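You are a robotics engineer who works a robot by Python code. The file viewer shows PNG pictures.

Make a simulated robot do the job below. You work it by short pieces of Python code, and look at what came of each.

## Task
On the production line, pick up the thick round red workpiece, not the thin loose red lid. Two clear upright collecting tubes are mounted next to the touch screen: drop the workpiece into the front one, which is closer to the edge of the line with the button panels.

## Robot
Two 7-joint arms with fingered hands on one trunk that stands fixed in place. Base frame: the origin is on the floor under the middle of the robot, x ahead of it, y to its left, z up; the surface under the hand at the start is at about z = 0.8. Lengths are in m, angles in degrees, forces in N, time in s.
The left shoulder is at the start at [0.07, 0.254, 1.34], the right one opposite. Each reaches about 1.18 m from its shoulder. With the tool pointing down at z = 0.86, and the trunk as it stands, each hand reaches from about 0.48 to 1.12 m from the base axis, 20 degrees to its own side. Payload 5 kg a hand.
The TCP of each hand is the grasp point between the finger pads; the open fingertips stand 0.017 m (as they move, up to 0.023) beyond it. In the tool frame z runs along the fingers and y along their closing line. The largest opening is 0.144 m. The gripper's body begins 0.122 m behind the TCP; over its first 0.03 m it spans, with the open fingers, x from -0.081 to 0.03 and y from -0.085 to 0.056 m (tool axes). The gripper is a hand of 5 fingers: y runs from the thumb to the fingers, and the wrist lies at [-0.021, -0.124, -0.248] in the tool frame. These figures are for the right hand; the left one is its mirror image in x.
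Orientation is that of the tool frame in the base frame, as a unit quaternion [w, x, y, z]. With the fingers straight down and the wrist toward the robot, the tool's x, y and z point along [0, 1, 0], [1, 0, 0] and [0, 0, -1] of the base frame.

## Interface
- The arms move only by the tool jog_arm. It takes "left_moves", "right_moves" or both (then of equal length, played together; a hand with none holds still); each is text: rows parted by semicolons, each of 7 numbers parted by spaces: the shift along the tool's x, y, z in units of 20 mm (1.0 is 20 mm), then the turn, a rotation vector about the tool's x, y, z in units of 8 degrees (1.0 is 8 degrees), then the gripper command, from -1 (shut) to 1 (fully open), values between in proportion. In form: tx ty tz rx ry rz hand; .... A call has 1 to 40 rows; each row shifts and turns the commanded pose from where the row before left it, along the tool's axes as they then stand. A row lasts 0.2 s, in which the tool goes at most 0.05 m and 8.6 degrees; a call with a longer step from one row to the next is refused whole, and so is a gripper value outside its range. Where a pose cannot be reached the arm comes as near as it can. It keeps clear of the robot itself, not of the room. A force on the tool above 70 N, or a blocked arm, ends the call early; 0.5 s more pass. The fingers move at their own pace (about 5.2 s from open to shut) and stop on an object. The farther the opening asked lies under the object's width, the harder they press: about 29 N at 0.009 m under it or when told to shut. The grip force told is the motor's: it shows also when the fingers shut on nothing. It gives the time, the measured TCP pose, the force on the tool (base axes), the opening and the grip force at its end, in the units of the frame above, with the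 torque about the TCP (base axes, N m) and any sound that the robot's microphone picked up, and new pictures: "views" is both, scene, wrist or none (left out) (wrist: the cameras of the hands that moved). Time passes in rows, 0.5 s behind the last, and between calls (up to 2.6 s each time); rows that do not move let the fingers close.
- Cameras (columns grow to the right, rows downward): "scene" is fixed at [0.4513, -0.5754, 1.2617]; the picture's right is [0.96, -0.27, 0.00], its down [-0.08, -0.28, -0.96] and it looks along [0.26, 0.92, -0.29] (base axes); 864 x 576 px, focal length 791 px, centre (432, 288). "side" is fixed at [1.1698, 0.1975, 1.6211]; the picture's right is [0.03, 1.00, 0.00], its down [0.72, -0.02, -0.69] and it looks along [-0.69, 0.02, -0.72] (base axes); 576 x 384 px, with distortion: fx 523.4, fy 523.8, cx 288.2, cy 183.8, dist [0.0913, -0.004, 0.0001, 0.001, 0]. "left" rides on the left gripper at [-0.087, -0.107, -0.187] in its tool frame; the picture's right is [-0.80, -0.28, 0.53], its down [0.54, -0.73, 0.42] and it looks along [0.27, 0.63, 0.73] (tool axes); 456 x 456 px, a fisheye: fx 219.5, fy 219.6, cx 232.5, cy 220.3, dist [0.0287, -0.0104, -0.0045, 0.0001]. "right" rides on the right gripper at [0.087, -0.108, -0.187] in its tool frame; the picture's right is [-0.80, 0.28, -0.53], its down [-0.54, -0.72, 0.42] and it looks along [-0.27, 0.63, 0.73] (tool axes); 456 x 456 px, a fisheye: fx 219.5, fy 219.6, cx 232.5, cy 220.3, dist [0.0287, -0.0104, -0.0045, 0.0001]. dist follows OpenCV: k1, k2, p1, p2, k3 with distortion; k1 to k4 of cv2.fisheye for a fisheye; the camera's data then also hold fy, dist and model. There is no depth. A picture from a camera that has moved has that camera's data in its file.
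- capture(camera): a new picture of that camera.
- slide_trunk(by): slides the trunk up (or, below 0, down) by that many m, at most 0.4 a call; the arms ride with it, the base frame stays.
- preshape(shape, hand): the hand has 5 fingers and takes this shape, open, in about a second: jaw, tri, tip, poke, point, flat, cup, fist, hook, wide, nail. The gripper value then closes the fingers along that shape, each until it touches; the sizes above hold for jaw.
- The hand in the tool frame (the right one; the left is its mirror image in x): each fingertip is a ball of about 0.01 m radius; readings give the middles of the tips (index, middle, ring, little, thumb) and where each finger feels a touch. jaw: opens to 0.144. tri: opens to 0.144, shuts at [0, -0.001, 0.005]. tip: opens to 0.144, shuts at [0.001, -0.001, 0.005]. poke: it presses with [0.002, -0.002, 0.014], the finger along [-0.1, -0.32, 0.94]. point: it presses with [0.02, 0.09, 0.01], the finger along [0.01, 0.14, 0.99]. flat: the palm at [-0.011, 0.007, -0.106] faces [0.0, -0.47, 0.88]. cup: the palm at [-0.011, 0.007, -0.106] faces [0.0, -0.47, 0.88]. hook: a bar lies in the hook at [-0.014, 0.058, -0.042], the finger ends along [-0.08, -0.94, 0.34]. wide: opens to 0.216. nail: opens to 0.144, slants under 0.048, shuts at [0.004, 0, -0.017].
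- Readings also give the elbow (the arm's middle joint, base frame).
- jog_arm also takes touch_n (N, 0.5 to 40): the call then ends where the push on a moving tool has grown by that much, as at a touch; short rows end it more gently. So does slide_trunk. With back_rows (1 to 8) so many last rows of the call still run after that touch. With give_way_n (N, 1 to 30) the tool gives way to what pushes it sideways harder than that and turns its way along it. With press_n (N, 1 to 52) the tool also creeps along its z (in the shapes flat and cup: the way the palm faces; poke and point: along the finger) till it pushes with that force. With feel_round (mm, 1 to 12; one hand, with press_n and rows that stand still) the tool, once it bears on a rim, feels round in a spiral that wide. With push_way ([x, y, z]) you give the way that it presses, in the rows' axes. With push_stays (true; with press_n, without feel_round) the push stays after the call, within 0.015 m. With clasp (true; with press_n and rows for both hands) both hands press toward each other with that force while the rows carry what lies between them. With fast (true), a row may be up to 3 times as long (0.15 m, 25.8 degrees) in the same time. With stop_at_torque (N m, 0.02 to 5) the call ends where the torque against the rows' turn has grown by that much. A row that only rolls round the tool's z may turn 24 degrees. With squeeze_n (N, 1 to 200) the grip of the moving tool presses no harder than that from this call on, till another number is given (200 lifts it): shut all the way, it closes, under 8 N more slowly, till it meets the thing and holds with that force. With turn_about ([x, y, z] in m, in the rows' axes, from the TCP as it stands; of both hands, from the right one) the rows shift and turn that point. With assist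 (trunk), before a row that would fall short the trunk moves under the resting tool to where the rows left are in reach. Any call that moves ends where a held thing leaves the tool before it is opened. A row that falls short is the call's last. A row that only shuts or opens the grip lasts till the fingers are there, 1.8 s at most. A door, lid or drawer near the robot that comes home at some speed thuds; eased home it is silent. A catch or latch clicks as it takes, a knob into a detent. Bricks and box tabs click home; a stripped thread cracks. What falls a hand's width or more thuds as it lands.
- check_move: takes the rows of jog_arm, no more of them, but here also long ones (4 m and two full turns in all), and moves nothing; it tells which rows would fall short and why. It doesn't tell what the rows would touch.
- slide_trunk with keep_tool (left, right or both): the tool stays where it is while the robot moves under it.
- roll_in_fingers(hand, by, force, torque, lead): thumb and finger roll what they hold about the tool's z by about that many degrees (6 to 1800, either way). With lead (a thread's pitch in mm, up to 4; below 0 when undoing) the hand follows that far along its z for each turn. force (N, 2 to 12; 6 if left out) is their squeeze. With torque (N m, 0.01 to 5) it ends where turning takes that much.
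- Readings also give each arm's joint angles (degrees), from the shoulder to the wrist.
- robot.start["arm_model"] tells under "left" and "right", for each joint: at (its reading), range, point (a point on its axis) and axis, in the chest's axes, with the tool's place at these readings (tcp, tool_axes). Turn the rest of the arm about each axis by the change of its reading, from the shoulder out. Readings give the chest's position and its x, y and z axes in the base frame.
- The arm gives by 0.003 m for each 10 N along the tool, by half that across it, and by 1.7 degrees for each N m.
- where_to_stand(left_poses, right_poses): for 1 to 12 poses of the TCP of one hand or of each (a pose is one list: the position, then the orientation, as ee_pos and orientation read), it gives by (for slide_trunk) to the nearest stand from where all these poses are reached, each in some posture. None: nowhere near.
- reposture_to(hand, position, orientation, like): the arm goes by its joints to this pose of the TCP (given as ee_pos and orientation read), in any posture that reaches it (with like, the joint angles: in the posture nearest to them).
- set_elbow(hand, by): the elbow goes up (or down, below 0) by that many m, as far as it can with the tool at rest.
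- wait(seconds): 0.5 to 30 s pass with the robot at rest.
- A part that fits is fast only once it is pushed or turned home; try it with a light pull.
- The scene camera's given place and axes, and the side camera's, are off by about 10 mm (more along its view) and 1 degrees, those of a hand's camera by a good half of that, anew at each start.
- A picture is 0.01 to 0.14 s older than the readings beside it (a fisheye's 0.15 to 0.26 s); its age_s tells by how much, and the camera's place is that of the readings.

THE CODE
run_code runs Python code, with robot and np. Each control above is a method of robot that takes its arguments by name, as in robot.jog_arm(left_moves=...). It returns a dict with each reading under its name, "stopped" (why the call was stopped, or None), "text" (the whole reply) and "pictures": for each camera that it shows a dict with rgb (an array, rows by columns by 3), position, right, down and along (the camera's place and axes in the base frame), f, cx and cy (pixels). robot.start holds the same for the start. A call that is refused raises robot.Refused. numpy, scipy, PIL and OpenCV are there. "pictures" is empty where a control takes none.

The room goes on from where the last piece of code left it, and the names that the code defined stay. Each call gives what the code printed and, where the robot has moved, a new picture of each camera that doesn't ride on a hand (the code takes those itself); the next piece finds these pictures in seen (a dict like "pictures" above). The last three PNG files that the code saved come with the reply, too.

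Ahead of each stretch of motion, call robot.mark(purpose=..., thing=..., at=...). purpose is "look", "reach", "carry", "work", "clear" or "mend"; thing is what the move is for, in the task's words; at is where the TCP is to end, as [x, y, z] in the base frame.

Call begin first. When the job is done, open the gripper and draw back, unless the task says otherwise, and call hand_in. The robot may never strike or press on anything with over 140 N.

Request:
begin()

```text
The code runs in /workdir/runs/start0.
clock: 0.0
left_ee_pos: [0.6306, 0.5018, 1.1328]
left_orientation: [-0.001, 0.707, 0.707, 0.0]
left_force: [0.5, -0.2, -0.7]
left_moment: [0.02, 0.0, 0.01]
left_opening: 0.1436
left_grip_force: 0.1
left_shape: jaw
left_fingertips: [[-0.0091, 0.0805, 0.0051], [0.016, 0.082, 0.006], [0.0406, 0.0835, -0.0003], [0.0608, 0.0796, -0.0264], [0.0, -0.0835, 0.0034]]
left_joint angles: [17.3, 64.7, 5.0, 120.6, 61.2, -88.6, 25.4]
left_elbow: [0.165, 0.6791, 1.1641]
right_ee_pos: [0.8349, 0.0042, 1.2104]
right_orientation: [0.001, 0.708, 0.706, -0.001]
right_force: [0.1, 0.1, -0.1]
right_moment: [0.01, -0.01, -0.02]
right_opening: 0.1436
right_grip_force: 0.1
right_shape: jaw
right_fingertips: [[0.0095, 0.0806, 0.0053], [-0.0161, 0.0821, 0.0068], [-0.0393, 0.083, -0.0007], [-0.0615, 0.0796, -0.0263], [-0.0007, -0.0833, 0.0026]]
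right_joint angles: [100.3, 23.2, -89.1, 90.4, -115.0, 80.7, -110.9]
right_elbow: [0.5065, -0.4063, 1.4215]
trunk travel left (down, up): [-0.438, 0.502]
chest position: [0.0083, 0.0039, 1.3402]
chest axes: [[1.0, 0.0004, -0.0055], [-0.0004, 1.0, -0.0021], [0.0055, 0.0021, 1.0]]
at 0 s; pictures: scene, side
```

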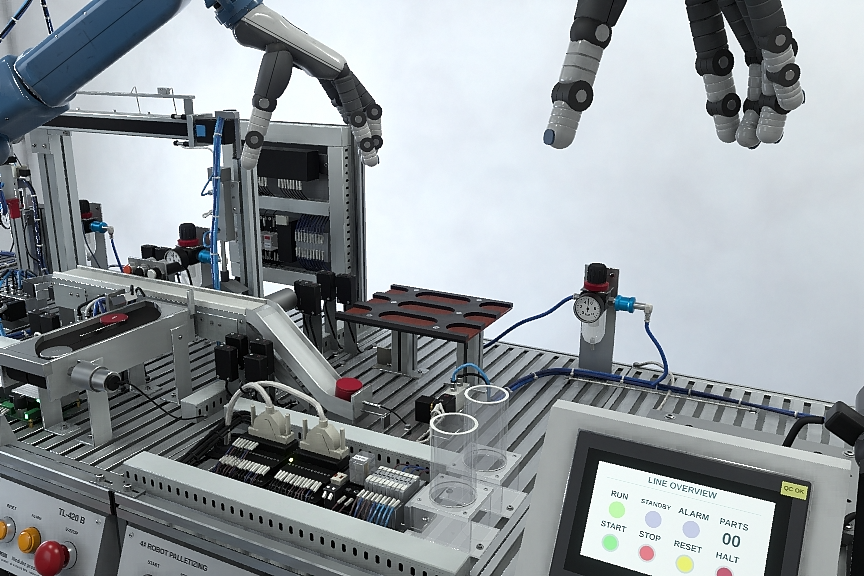

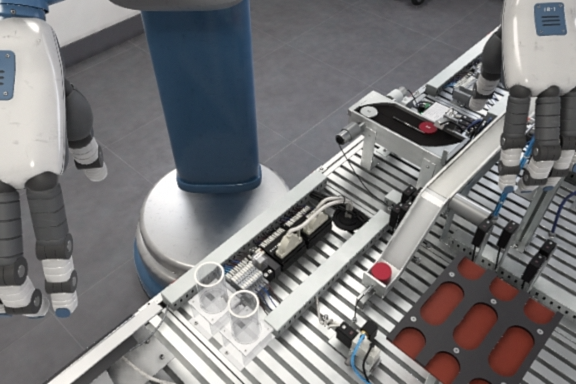

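```python
from PIL import Image
import cv2
print(robot.start.keys())
P0 = robot.start['pictures']
for k,v in P0.items():
    print(k, {kk:(vv if kk!='rgb' else vv.shape) for kk,vv in v.items()})
print(robot.start['arm_model'])
cl = robot.capture(camera='left'); cr = robot.capture(camera='right')
print(cl.keys())
L0=cl['pictures']['left']; R0=cr['pictures']['right']
for v in (L0,R0): print({kk:(vv if kk!='rgb' else vv.shape) for kk,vv in v.items()})
def crop(p, box, s, name):
    im = Image.fromarray(p['rgb']).crop(box)
    im = im.resize((im.width*s, im.height*s), Image.LANCZOS); im.save(name)
Image.fromarray(np.hstack([L0['rgb'],R0['rgb']])).resize((1824,912),Image.LANCZOS).save('a.png')
crop(P0['scene'],(290,330,560,576),4,'b.png')
crop(P0['side'],(170,220,430,384),5,'c.png')
```

```text
dict_keys(['stopped', 'text', 'clock', 'left_ee_pos', 'left_orientation', 'left_force', 'left_moment', 'left_opening', 'left_grip_force', 'left_shape', 'left_fingertips', 'left_joint angles', 'left_elbow', 'right_ee_pos', 'right_orientation', 'right_force', 'right_moment', 'right_opening', 'right_grip_force', 'right_shape', 'right_fingertips', 'right_joint angles', 'right_elbow', 'trunk travel left (down, up)', 'chest position', 'chest axes', 'pictures', 'arm_model'])
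scene {'position': array([ 0.4513, -0.5754,  1.2617]), 'right': array([ 0.9619, -0.2734,  0.    ]), 'down': array([-0.0799, -0.2811, -0.9564]), 'along': array([ 0.2614,  0.9199, -0.2922]), 'f': 791.3, 'cx': 432.0, 'cy': 288.0, 'age_s': 0.098, 'rgb': (576, 864, 3)}
right {'position': array([0.7264, 0.0913, 1.3968]), 'right': array([ 0.2841, -0.7965,  0.5338]), 'down': array([-0.7261, -0.5423, -0.4228]), 'along': array([ 0.6262, -0.2674, -0.7324]), 'f': 219.5, 'cx': 232.5, 'cy': 220.3, 'fy': 219.6, 'dist': array([ 0.0287, -0.0104, -0.0045,  0.0001]), 'model': 'fisheye', 'age_s': 0.194, 'rgb': (456, 456, 3)}
left {'position': array([0.5242, 0.4153, 1.3188]), 'right': array([-0.2855, -0.7969, -0.5325]), 'down': array([-0.7272,  0.542 , -0.4213]), 'along': array([ 0.6243,  0.2668, -0.7342]), 'f': 219.5, 'cx': 232.5, 'cy': 220.3, 'fy': 219.6, 'dist': array([ 0.0287, -0.0104, -0.0045,  0.0001]), 'model': 'fisheye', 'age_s': 0.172, 'rgb': (456, 456, 3)}
side {'position': array([1.1698, 0.1975, 1.6211]), 'right': array([0.0341, 0.9994, 0.    ]), 'down': array([ 0.7213, -0.0246, -0.6922]), 'along': array([-0.6918,  0.0236, -0.7217]), 'f': 523.4, 'cx': 288.2, 'cy': 183.8, 'fy': 523.8, 'dist': array([ 0.0913, -0.004 ,  0.0001,  0.001 ,  0.    ]), 'model': 'radial', 'age_s': 0.115, 'rgb': (384, 576, 3)}
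{'left': {'at': [17.27, 64.74, 4.99, 120.63, 61.19, -88.62, 25.38], 'range': [[-66.0, 170.0], [-23.0, 147.0], [-147.0, 147.0], [2.0, 144.0], [-164.0, 164.0], [-115.0, 115.0], [-172.0, 172.0]], 'point': [[0.0626, 0.1689, 0.0011], [0.0626, 0.2509, 0.0013], [0.0807, 0.378, -0.0555], [0.1555, 0.6758, -0.1749], [0.2771, 0.6444, -0.1072], [0.4918, 0.5181, 0.0485], [0.5253, 0.5183, 0.0049]], 'axis': [[0.0, -1.0, -0.0021], [0.9533, -0.0006, 0.3022], [-0.1289, -0.9053, 0.4048], [0.3552, -0.4233, -0.8335], [-0.731, 0.43, -0.5299], [-0.3394, -0.9027, -0.2644], [-0.6095, -0.0031, 0.7928]], 'slides': [False, False, False, False, False, False, False], 'tcp': [0.6185, 0.4978, -0.1986], 'tool_axes': [[-0.0004, 1.0, 0.0035], [1.0, 0.0004, 0.0096], [0.0096, 0.0035, -0.9999]]}, 'right': {'at': [100.34, 23.2, -89.06, 90.44, -115.0, 80.7, -110.89], 'range': [[-66.0, 170.0], [-23.0, 147.0], [-147.0, 147.0], [2.0, 144.0], [-164.0, 164.0], [-115.0, 115.0], [-172.0, 172.0]], 'point': [[0.0626, -0.1745, 0.0004], [0.0626, -0.2565, 0.0003], [0.1895, -0.3119, 0.024], [0.4989, -0.4087, 0.0826], [0.5829, -0.2949, 0.1009], [0.6937, -0.0241, 0.1272], [0.7272, -0.024, 0.0836]], 'axis': [[0.0, -1.0, -0.0021], [0.1848, 0.0021, -0.9828], [0.9033, -0.3942, 0.169], [-0.1911, -0.0171, 0.9814], [0.3771, 0.9218, 0.0895], [-0.7406, 0.3582, -0.5686], [0.6098, 0.0028, -0.7925]], 'slides': [False, False, False, False, False, False, False], 'tcp': [0.8205, -0.002, -0.1197], 'tool_axes': [[-0.0004, 1.0, 0.0032], [0.9999, 0.0003, 0.0101], [0.01, 0.0032, -0.9999]]}}
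dict_keys(['stopped', 'text', 'taken', 'pictures'])
{'position': array([0.5242, 0.4153, 1.3188]), 'right': array([-0.2855, -0.7969, -0.5325]), 'down': array([-0.7272,  0.542 , -0.4213]), 'along': array([ 0.6243,  0.2668, -0.7342]), 'f': 219.5, 'cx': 232.5, 'cy': 220.3, 'fy': 219.6, 'dist': array([ 0.0287, -0.0104, -0.0045,  0.0001]), 'model': 'fisheye', 'age_s': 0.172, 'rgb': (456, 456, 3)}
{'position': array([0.7264, 0.0913, 1.3968]), 'right': array([ 0.2841, -0.7965,  0.5338]), 'down': array([-0.7261, -0.5423, -0.4228]), 'along': array([ 0.6262, -0.2674, -0.7324]), 'f': 219.5, 'cx': 232.5, 'cy': 220.3, 'fy': 219.6, 'dist': array([ 0.0287, -0.0104, -0.0045,  0.0001]), 'model': 'fisheye', 'age_s': 0.194, 'rgb': (456, 456, 3)}
at 0 s; pictures: a.png, b.png, c.png
```

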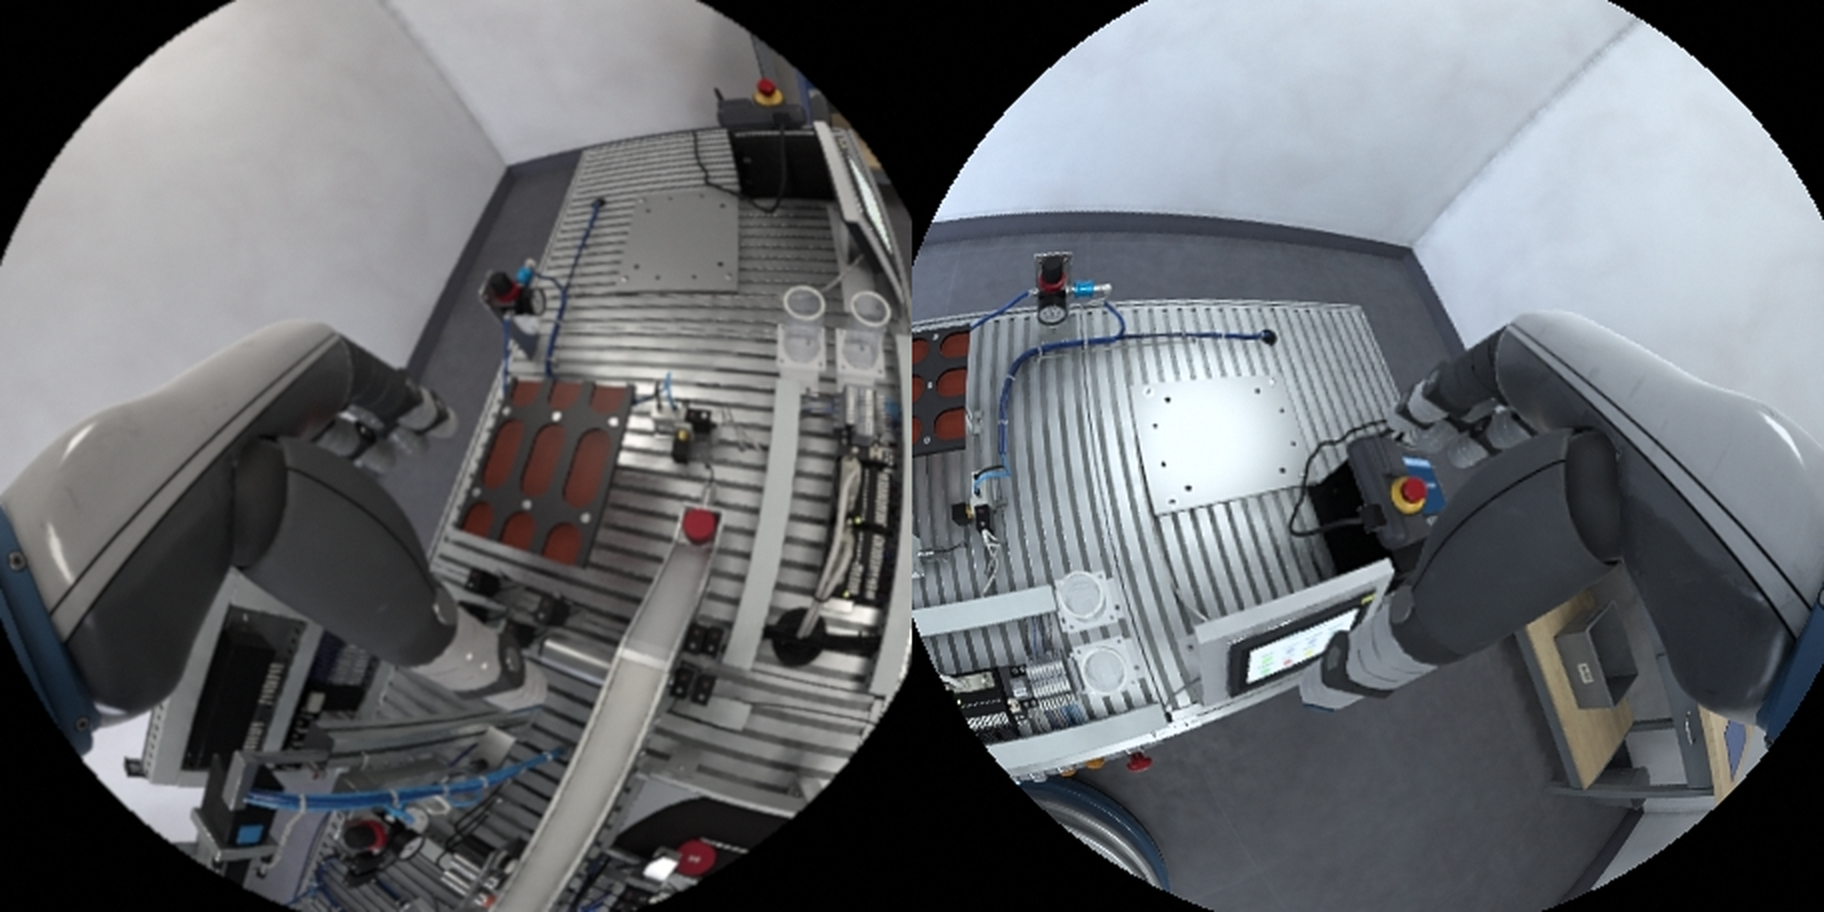

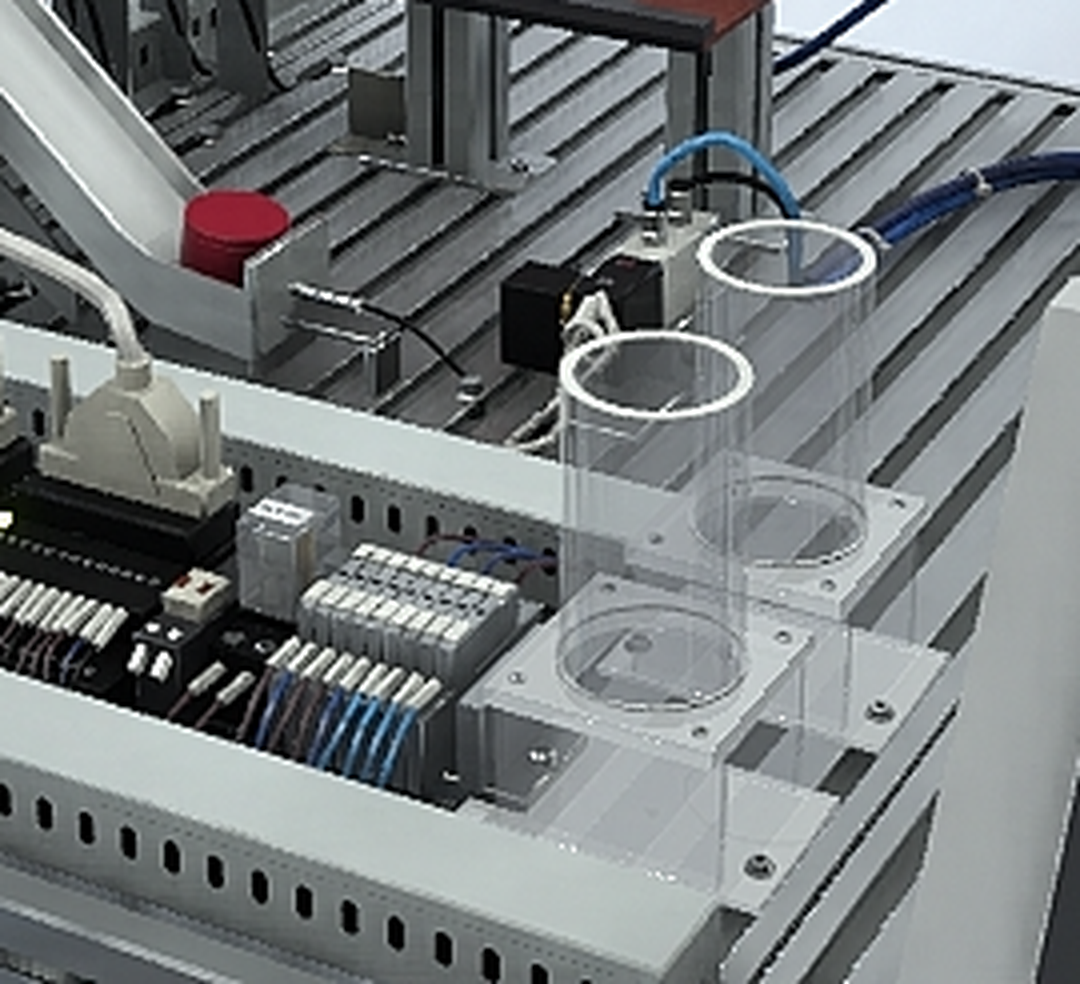

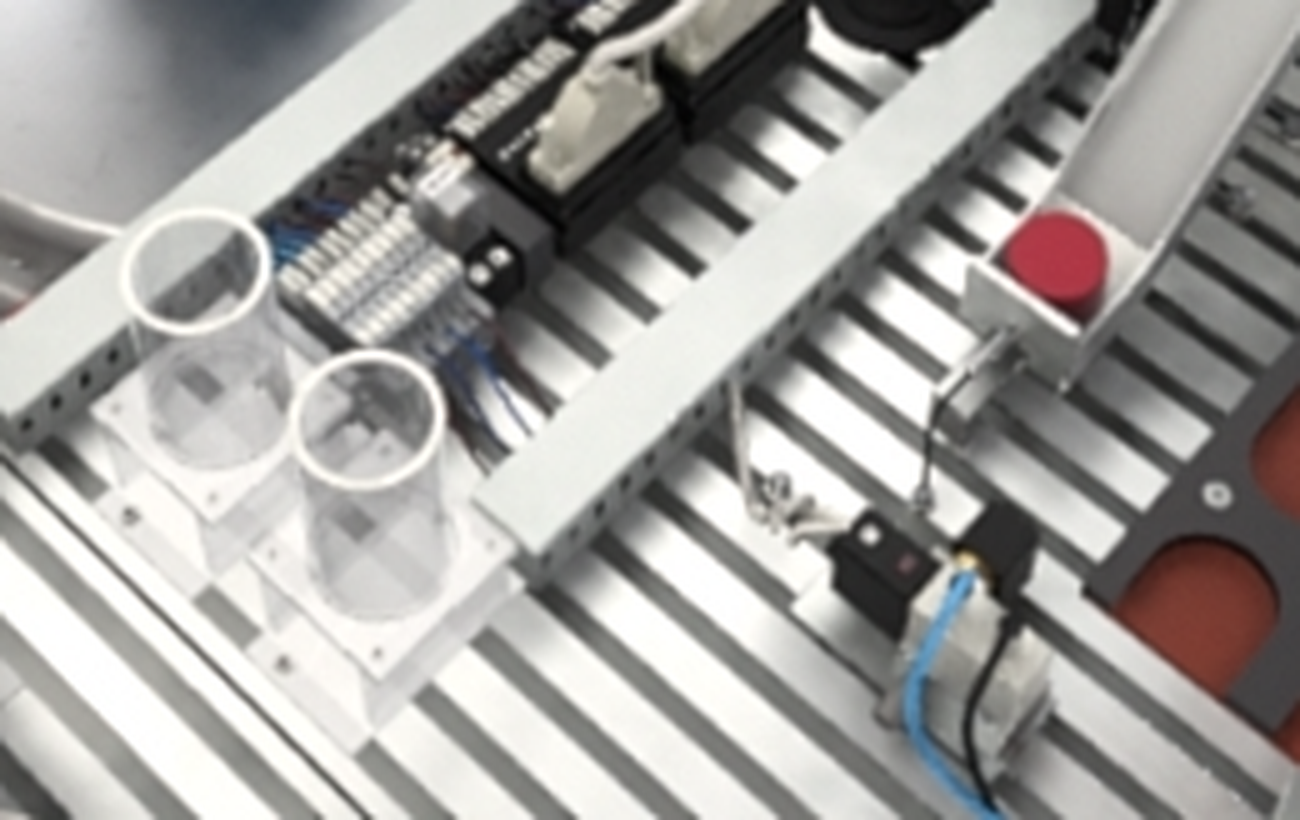

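```python
from scipy.spatial.transform import Rotation as Rot
from scipy.optimize import least_squares
def avg(cam,n=8):
    ps=[robot.capture(camera=cam)['pictures'][cam] for i in range(n)]
    p=dict(ps[-1]); p['rgb']=np.clip(np.mean([q['rgb'].astype(float) for q in ps],0)+.5,0,255).astype(np.uint8); return p
A={c:avg(c) for c in ['scene','side','left','right']}
def Rm(p):
    R=np.array([p['right'],p['down'],p['along']],float); u,s,vt=np.linalg.svd(R); return u@vt
def proj(p,X):
    X=np.atleast_2d(X); c=(X-np.array(p['position']))@Rm(p).T
    m=p.get('model'); fx=p['f']; fy=p.get('fy',fx)
    if m=='fisheye':
        r=np.hypot(c[:,0],c[:,1]); th=np.arctan2(r,c[:,2]); k=p['dist']
        td=th*(1+k[0]*th**2+k[1]*th**4+k[2]*th**6+k[3]*th**8)
        x=c[:,0]/r*td; y=c[:,1]/r*td
    else:
        x=c[:,0]/c[:,2]; y=c[:,1]/c[:,2]
        if m=='radial':
            k1,k2,p1,p2,k3=p['dist']; r2=x*x+y*y; g=1+k1*r2+k2*r2**2+k3*r2**3
            x,y=x*g+2*p1*x*y+p2*(r2+2*x*x), y*g+p1*(r2+2*y*y)+2*p2*x*y
    return np.stack([fx*x+p['cx'],fy*y+p['cy']],1)
def ray(p,uv):
    m=p.get('model'); fx=p['f']; fy=p.get('fy',fx)
    x=(uv[0]-p['cx'])/fx; y=(uv[1]-p['cy'])/fy
    if m=='fisheye':
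        td=np.hypot(x,y); th=td; k=p['dist']
        for i in range(30): th=td/(1+k[0]*th**2+k[1]*th**4+k[2]*th**6+k[3]*th**8)
        d=np.array([x/td*np.sin(th),y/td*np.sin(th),np.cos(th)])
    elif m=='radial':
        q=cv2.undistortPoints(np.array([[[x,y]]],float),np.eye(3),np.array(p['dist']))[0,0]; d=np.array([q[0],q[1],1])
    else: d=np.array([x,y,1.])
    d=Rm(p).T@d; return np.array(p['position'],float), d/np.linalg.norm(d)
def tri(obs):
    M=np.zeros((3,3)); b=np.zeros(3); rs=[]
    for p,uv in obs:
        o,d=ray(p,uv); Q=np.eye(3)-np.outer(d,d); M+=Q; b+=Q@o; rs.append((o,Q))
    X=np.linalg.solve(M,b); return X,[round(1000*np.linalg.norm(Q@(X-o)),1) for o,Q in rs]
def onz(p,uv,z):
    o,d=ray(p,uv); return o+d*(z-o[2])/d[2]
np.set_printoptions(precision=4,suppress=True)
print('wp',tri([(A['scene'],(349,384)),(A['side'],(381,271)),(A['left'],(350,262))]))
print('front',tri([(A['scene'],(454,423.5)),(A['side'],(209,274.3)),(A['left'],(435,154)),(A['right'],(95,336))]))
print('back',tri([(A['scene'],(486.5,394)),(A['side'],(243.4,304)),(A['left'],(402,151)),(A['right'],(84,297))]))
from PIL import ImageDraw
def gcrop(p,box,s,name=None,step=10,pts=None,gain=1):
    im=Image.fromarray(np.clip(p['rgb']*float(gain),0,255).astype(np.uint8)).crop(box); im=im.resize((im.width*s,im.height*s),Image.BICUBIC)
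    d=ImageDraw.Draw(im)
    for u in range((box[0]//step+1)*step,box[2],step):
        x=(u-box[0]+.5)*s; d.line([(x,0),(x,8)],fill=(255,255,0)); d.text((x-8,9),str(u),fill=(255,0,255))
    for v in range((box[1]//step+1)*step,box[3],step):
        y=(v-box[1]+.5)*s; d.line([(0,y),(8,y)],fill=(255,255,0)); d.text((10,y-5),str(v),fill=(255,0,255))
    if pts is not None:
        for u,v in pts:
            x=(u-box[0]+.5)*s; y=(v-box[1]+.5)*s; d.ellipse([x-1.5,y-1.5,x+1.5,y+1.5],fill=(0,255,0))
    if name: im.save(name)
    return im
gcrop(A['left'],(220,120,456,300),6,'a.png')
gcrop(A['right'],(0,110,210,390),5,'b.png')
gcrop(A['scene'],(320,270,530,440),7,'c.png')
```

```text
wp (array([0.632 , 0.3803, 0.8363]), [np.float64(22.9), np.float64(5.4), np.float64(19.3)])
front (array([0.687 , 0.0906, 0.9151]), [np.float64(24.2), np.float64(3.7), np.float64(14.8), np.float64(9.6)])
back (array([0.7426, 0.1472, 0.9158]), [np.float64(26.1), np.float64(4.1), np.float64(14.0), np.float64(11.6)])
at 0 s; pictures: a.png, b.png, c.png
```

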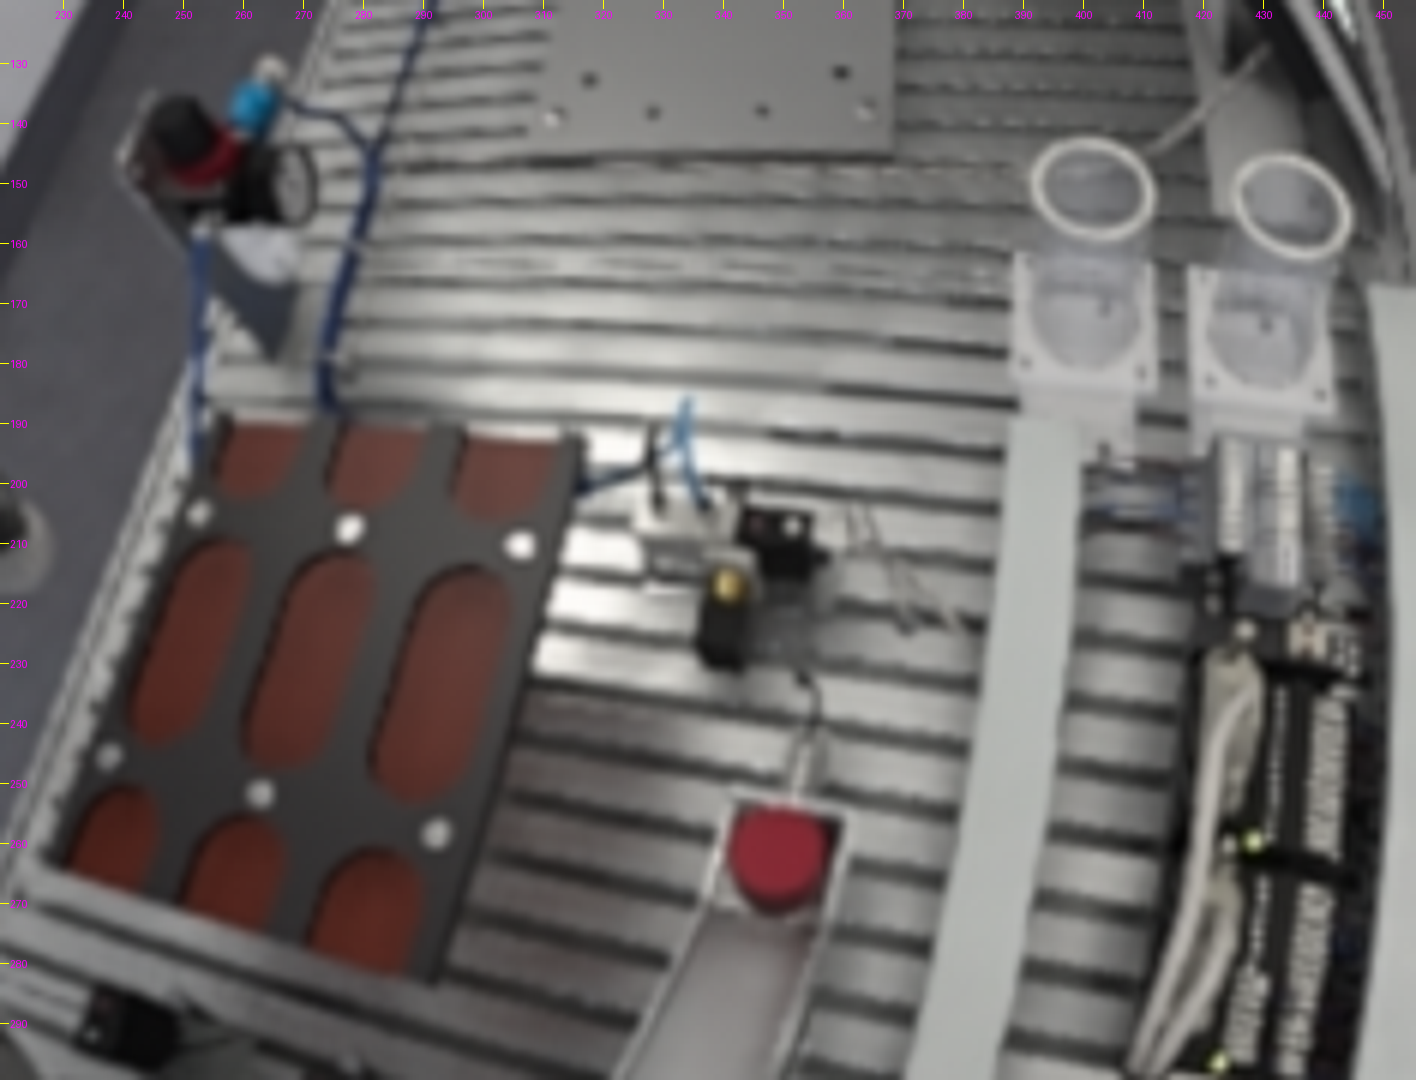

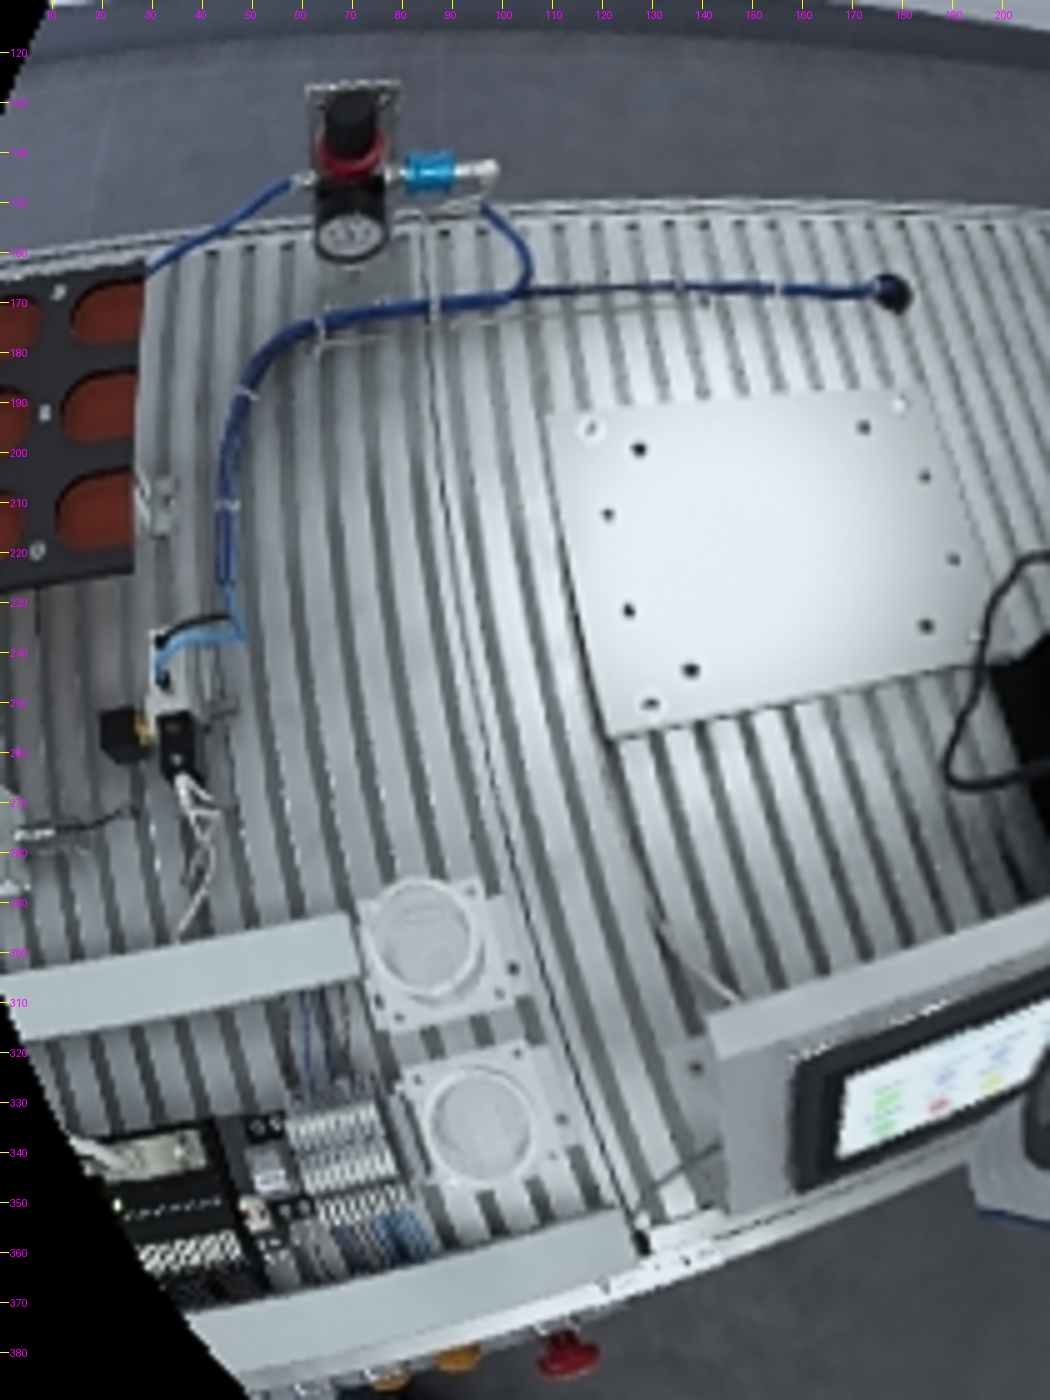

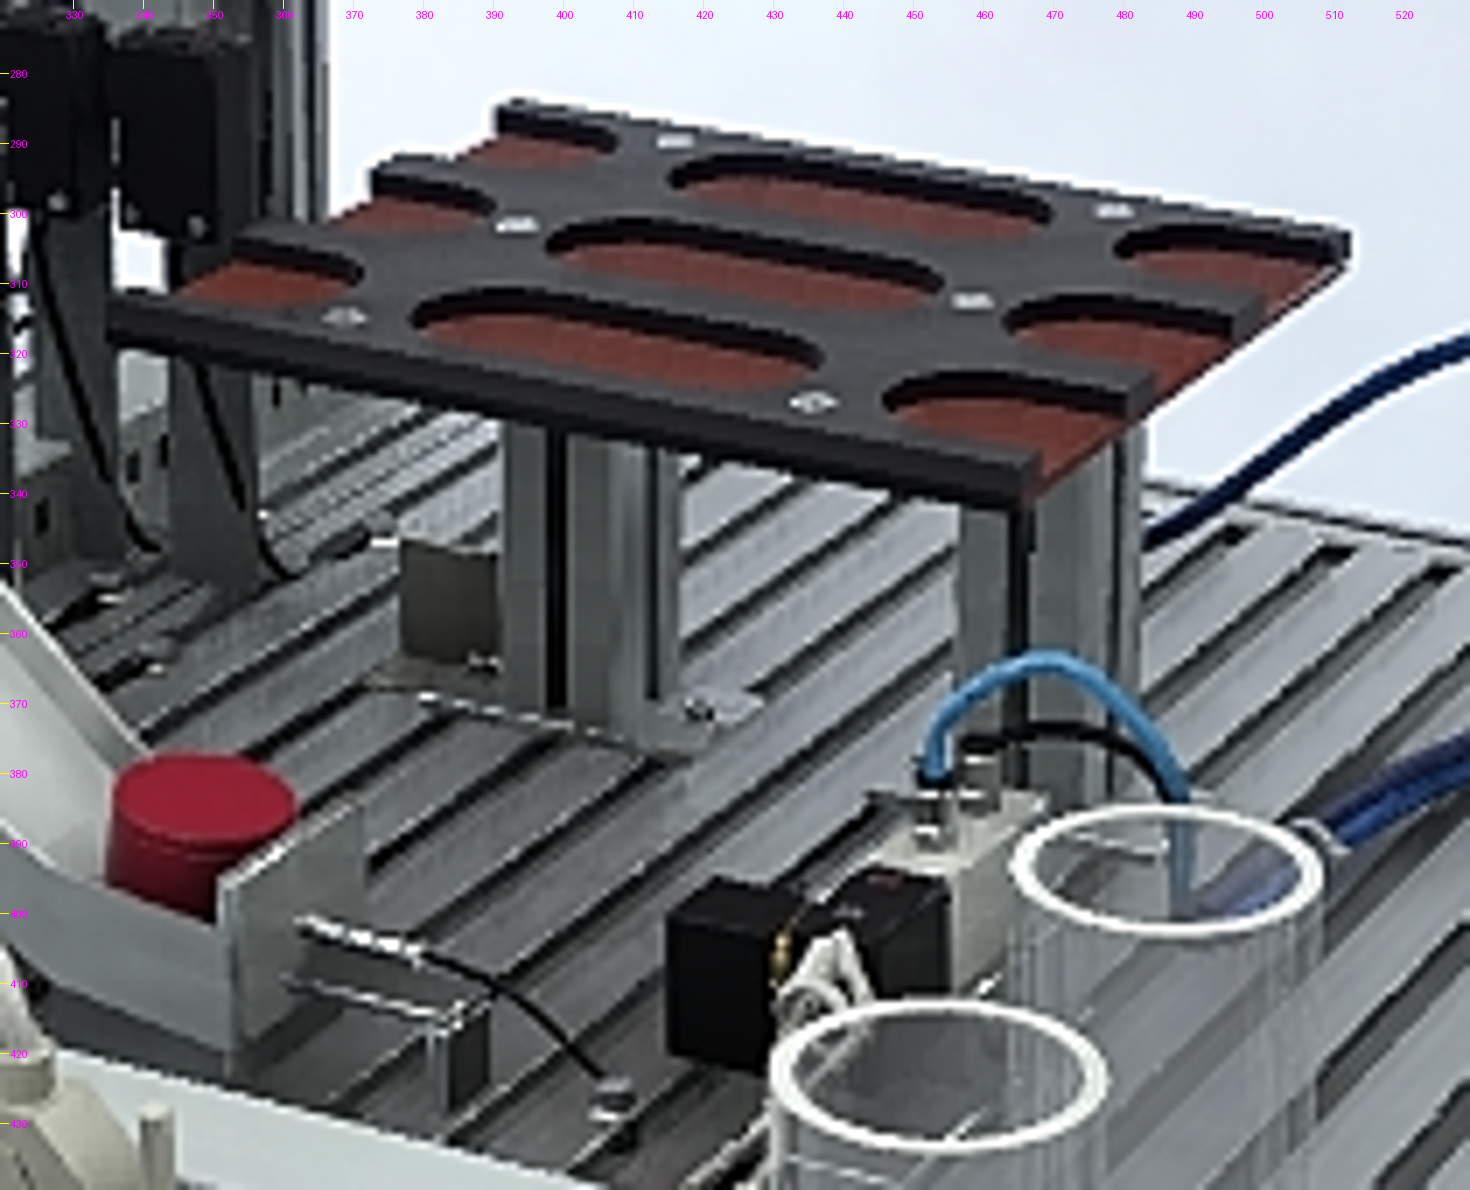

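```python
S=robot.start
def Rq(q): return Rot.from_quat([q[1],q[2],q[3],q[0]]).as_matrix()
def tips(r,h): return np.array(r[h+'_fingertips'])@Rq(r[h+'_orientation']).T+np.array(r[h+'_ee_pos'])
T=np.vstack([tips(S,'left'),tips(S,'right')]); print(T)
for c in A: print(c,proj(A[c],T))
gcrop(A['side'],(320,220,576,384),6,'a.png')
i1=gcrop(A['scene'],(225,90,400,190),6,pts=proj(A['scene'],T)); i2=gcrop(A['scene'],(530,60,820,170),5,pts=proj(A['scene'],T))
im=Image.new('RGB',(1450,1150)); im.paste(i1,(0,0)); im.paste(i2,(0,600)); im.save('b.png')
i1=gcrop(A['side'],(0,120,130,330),5,pts=proj(A['side'],T)); i2=gcrop(A['side'],(410,50,576,260),5,pts=proj(A['side'],T))
im=Image.new('RGB',(1480,1050)); im.paste(i1,(0,0)); im.paste(i2,(650,0)); im.save('c.png')
```

```text
[[ 0.7111  0.4927  1.1276]
 [ 0.7126  0.5178  1.1267]
 [ 0.7141  0.5424  1.133 ]
 [ 0.7102  0.5626  1.1592]
 [ 0.5471  0.5018  1.1295]
 [ 0.9155  0.0135  1.2051]
 [ 0.917  -0.0122  1.2036]
 [ 0.9178 -0.0353  1.2112]
 [ 0.9143 -0.0575  1.2369]
 [ 0.7516  0.0037  1.2078]]
scene [[401.433  148.061 ]
 [398.2324 146.5339]
 [395.1861 140.0444]
 [389.1243 120.339 ]
 [280.187  149.9236]
 [764.4939 115.1544]
 [786.1064 119.342 ]
 [808.0571 112.1524]
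 [829.4875  80.1773]
 [596.7458 117.3399]]
side [[506.6485 186.5425]
 [526.9303 187.3851]
 [549.0376 184.3342]
 [572.6013 166.9392]
 [477.7065 105.8301]
 [ 70.5606 307.2475]
 [ 40.3481 310.9427]
 [  8.9384 308.6136]
 [-29.7255 290.0952]
 [ 99.5819 174.0062]]
left [[222.0586 209.7355]
 [207.1243 219.918 ]
 [189.9973 227.1097]
 [165.6786 229.5219]
 [260.7467 343.1132]
 [365.0046  -3.6128]
 [371.7096  -4.9725]
 [376.2883  -9.2492]
 [379.0084 -19.4659]
 [432.0524   8.5633]]
right [[-64.7309 161.3414]
 [-66.1937 154.7029]
 [-68.122  146.1299]
 [-72.5407 133.967 ]
 [-97.0018 233.3283]
 [243.0004 209.2869]
 [257.842  219.8515]
 [274.5862 226.4273]
 [299.6305 229.4874]
 [205.8498 341.6586]]
at 0 s; pictures: a.png, b.png, c.png
```

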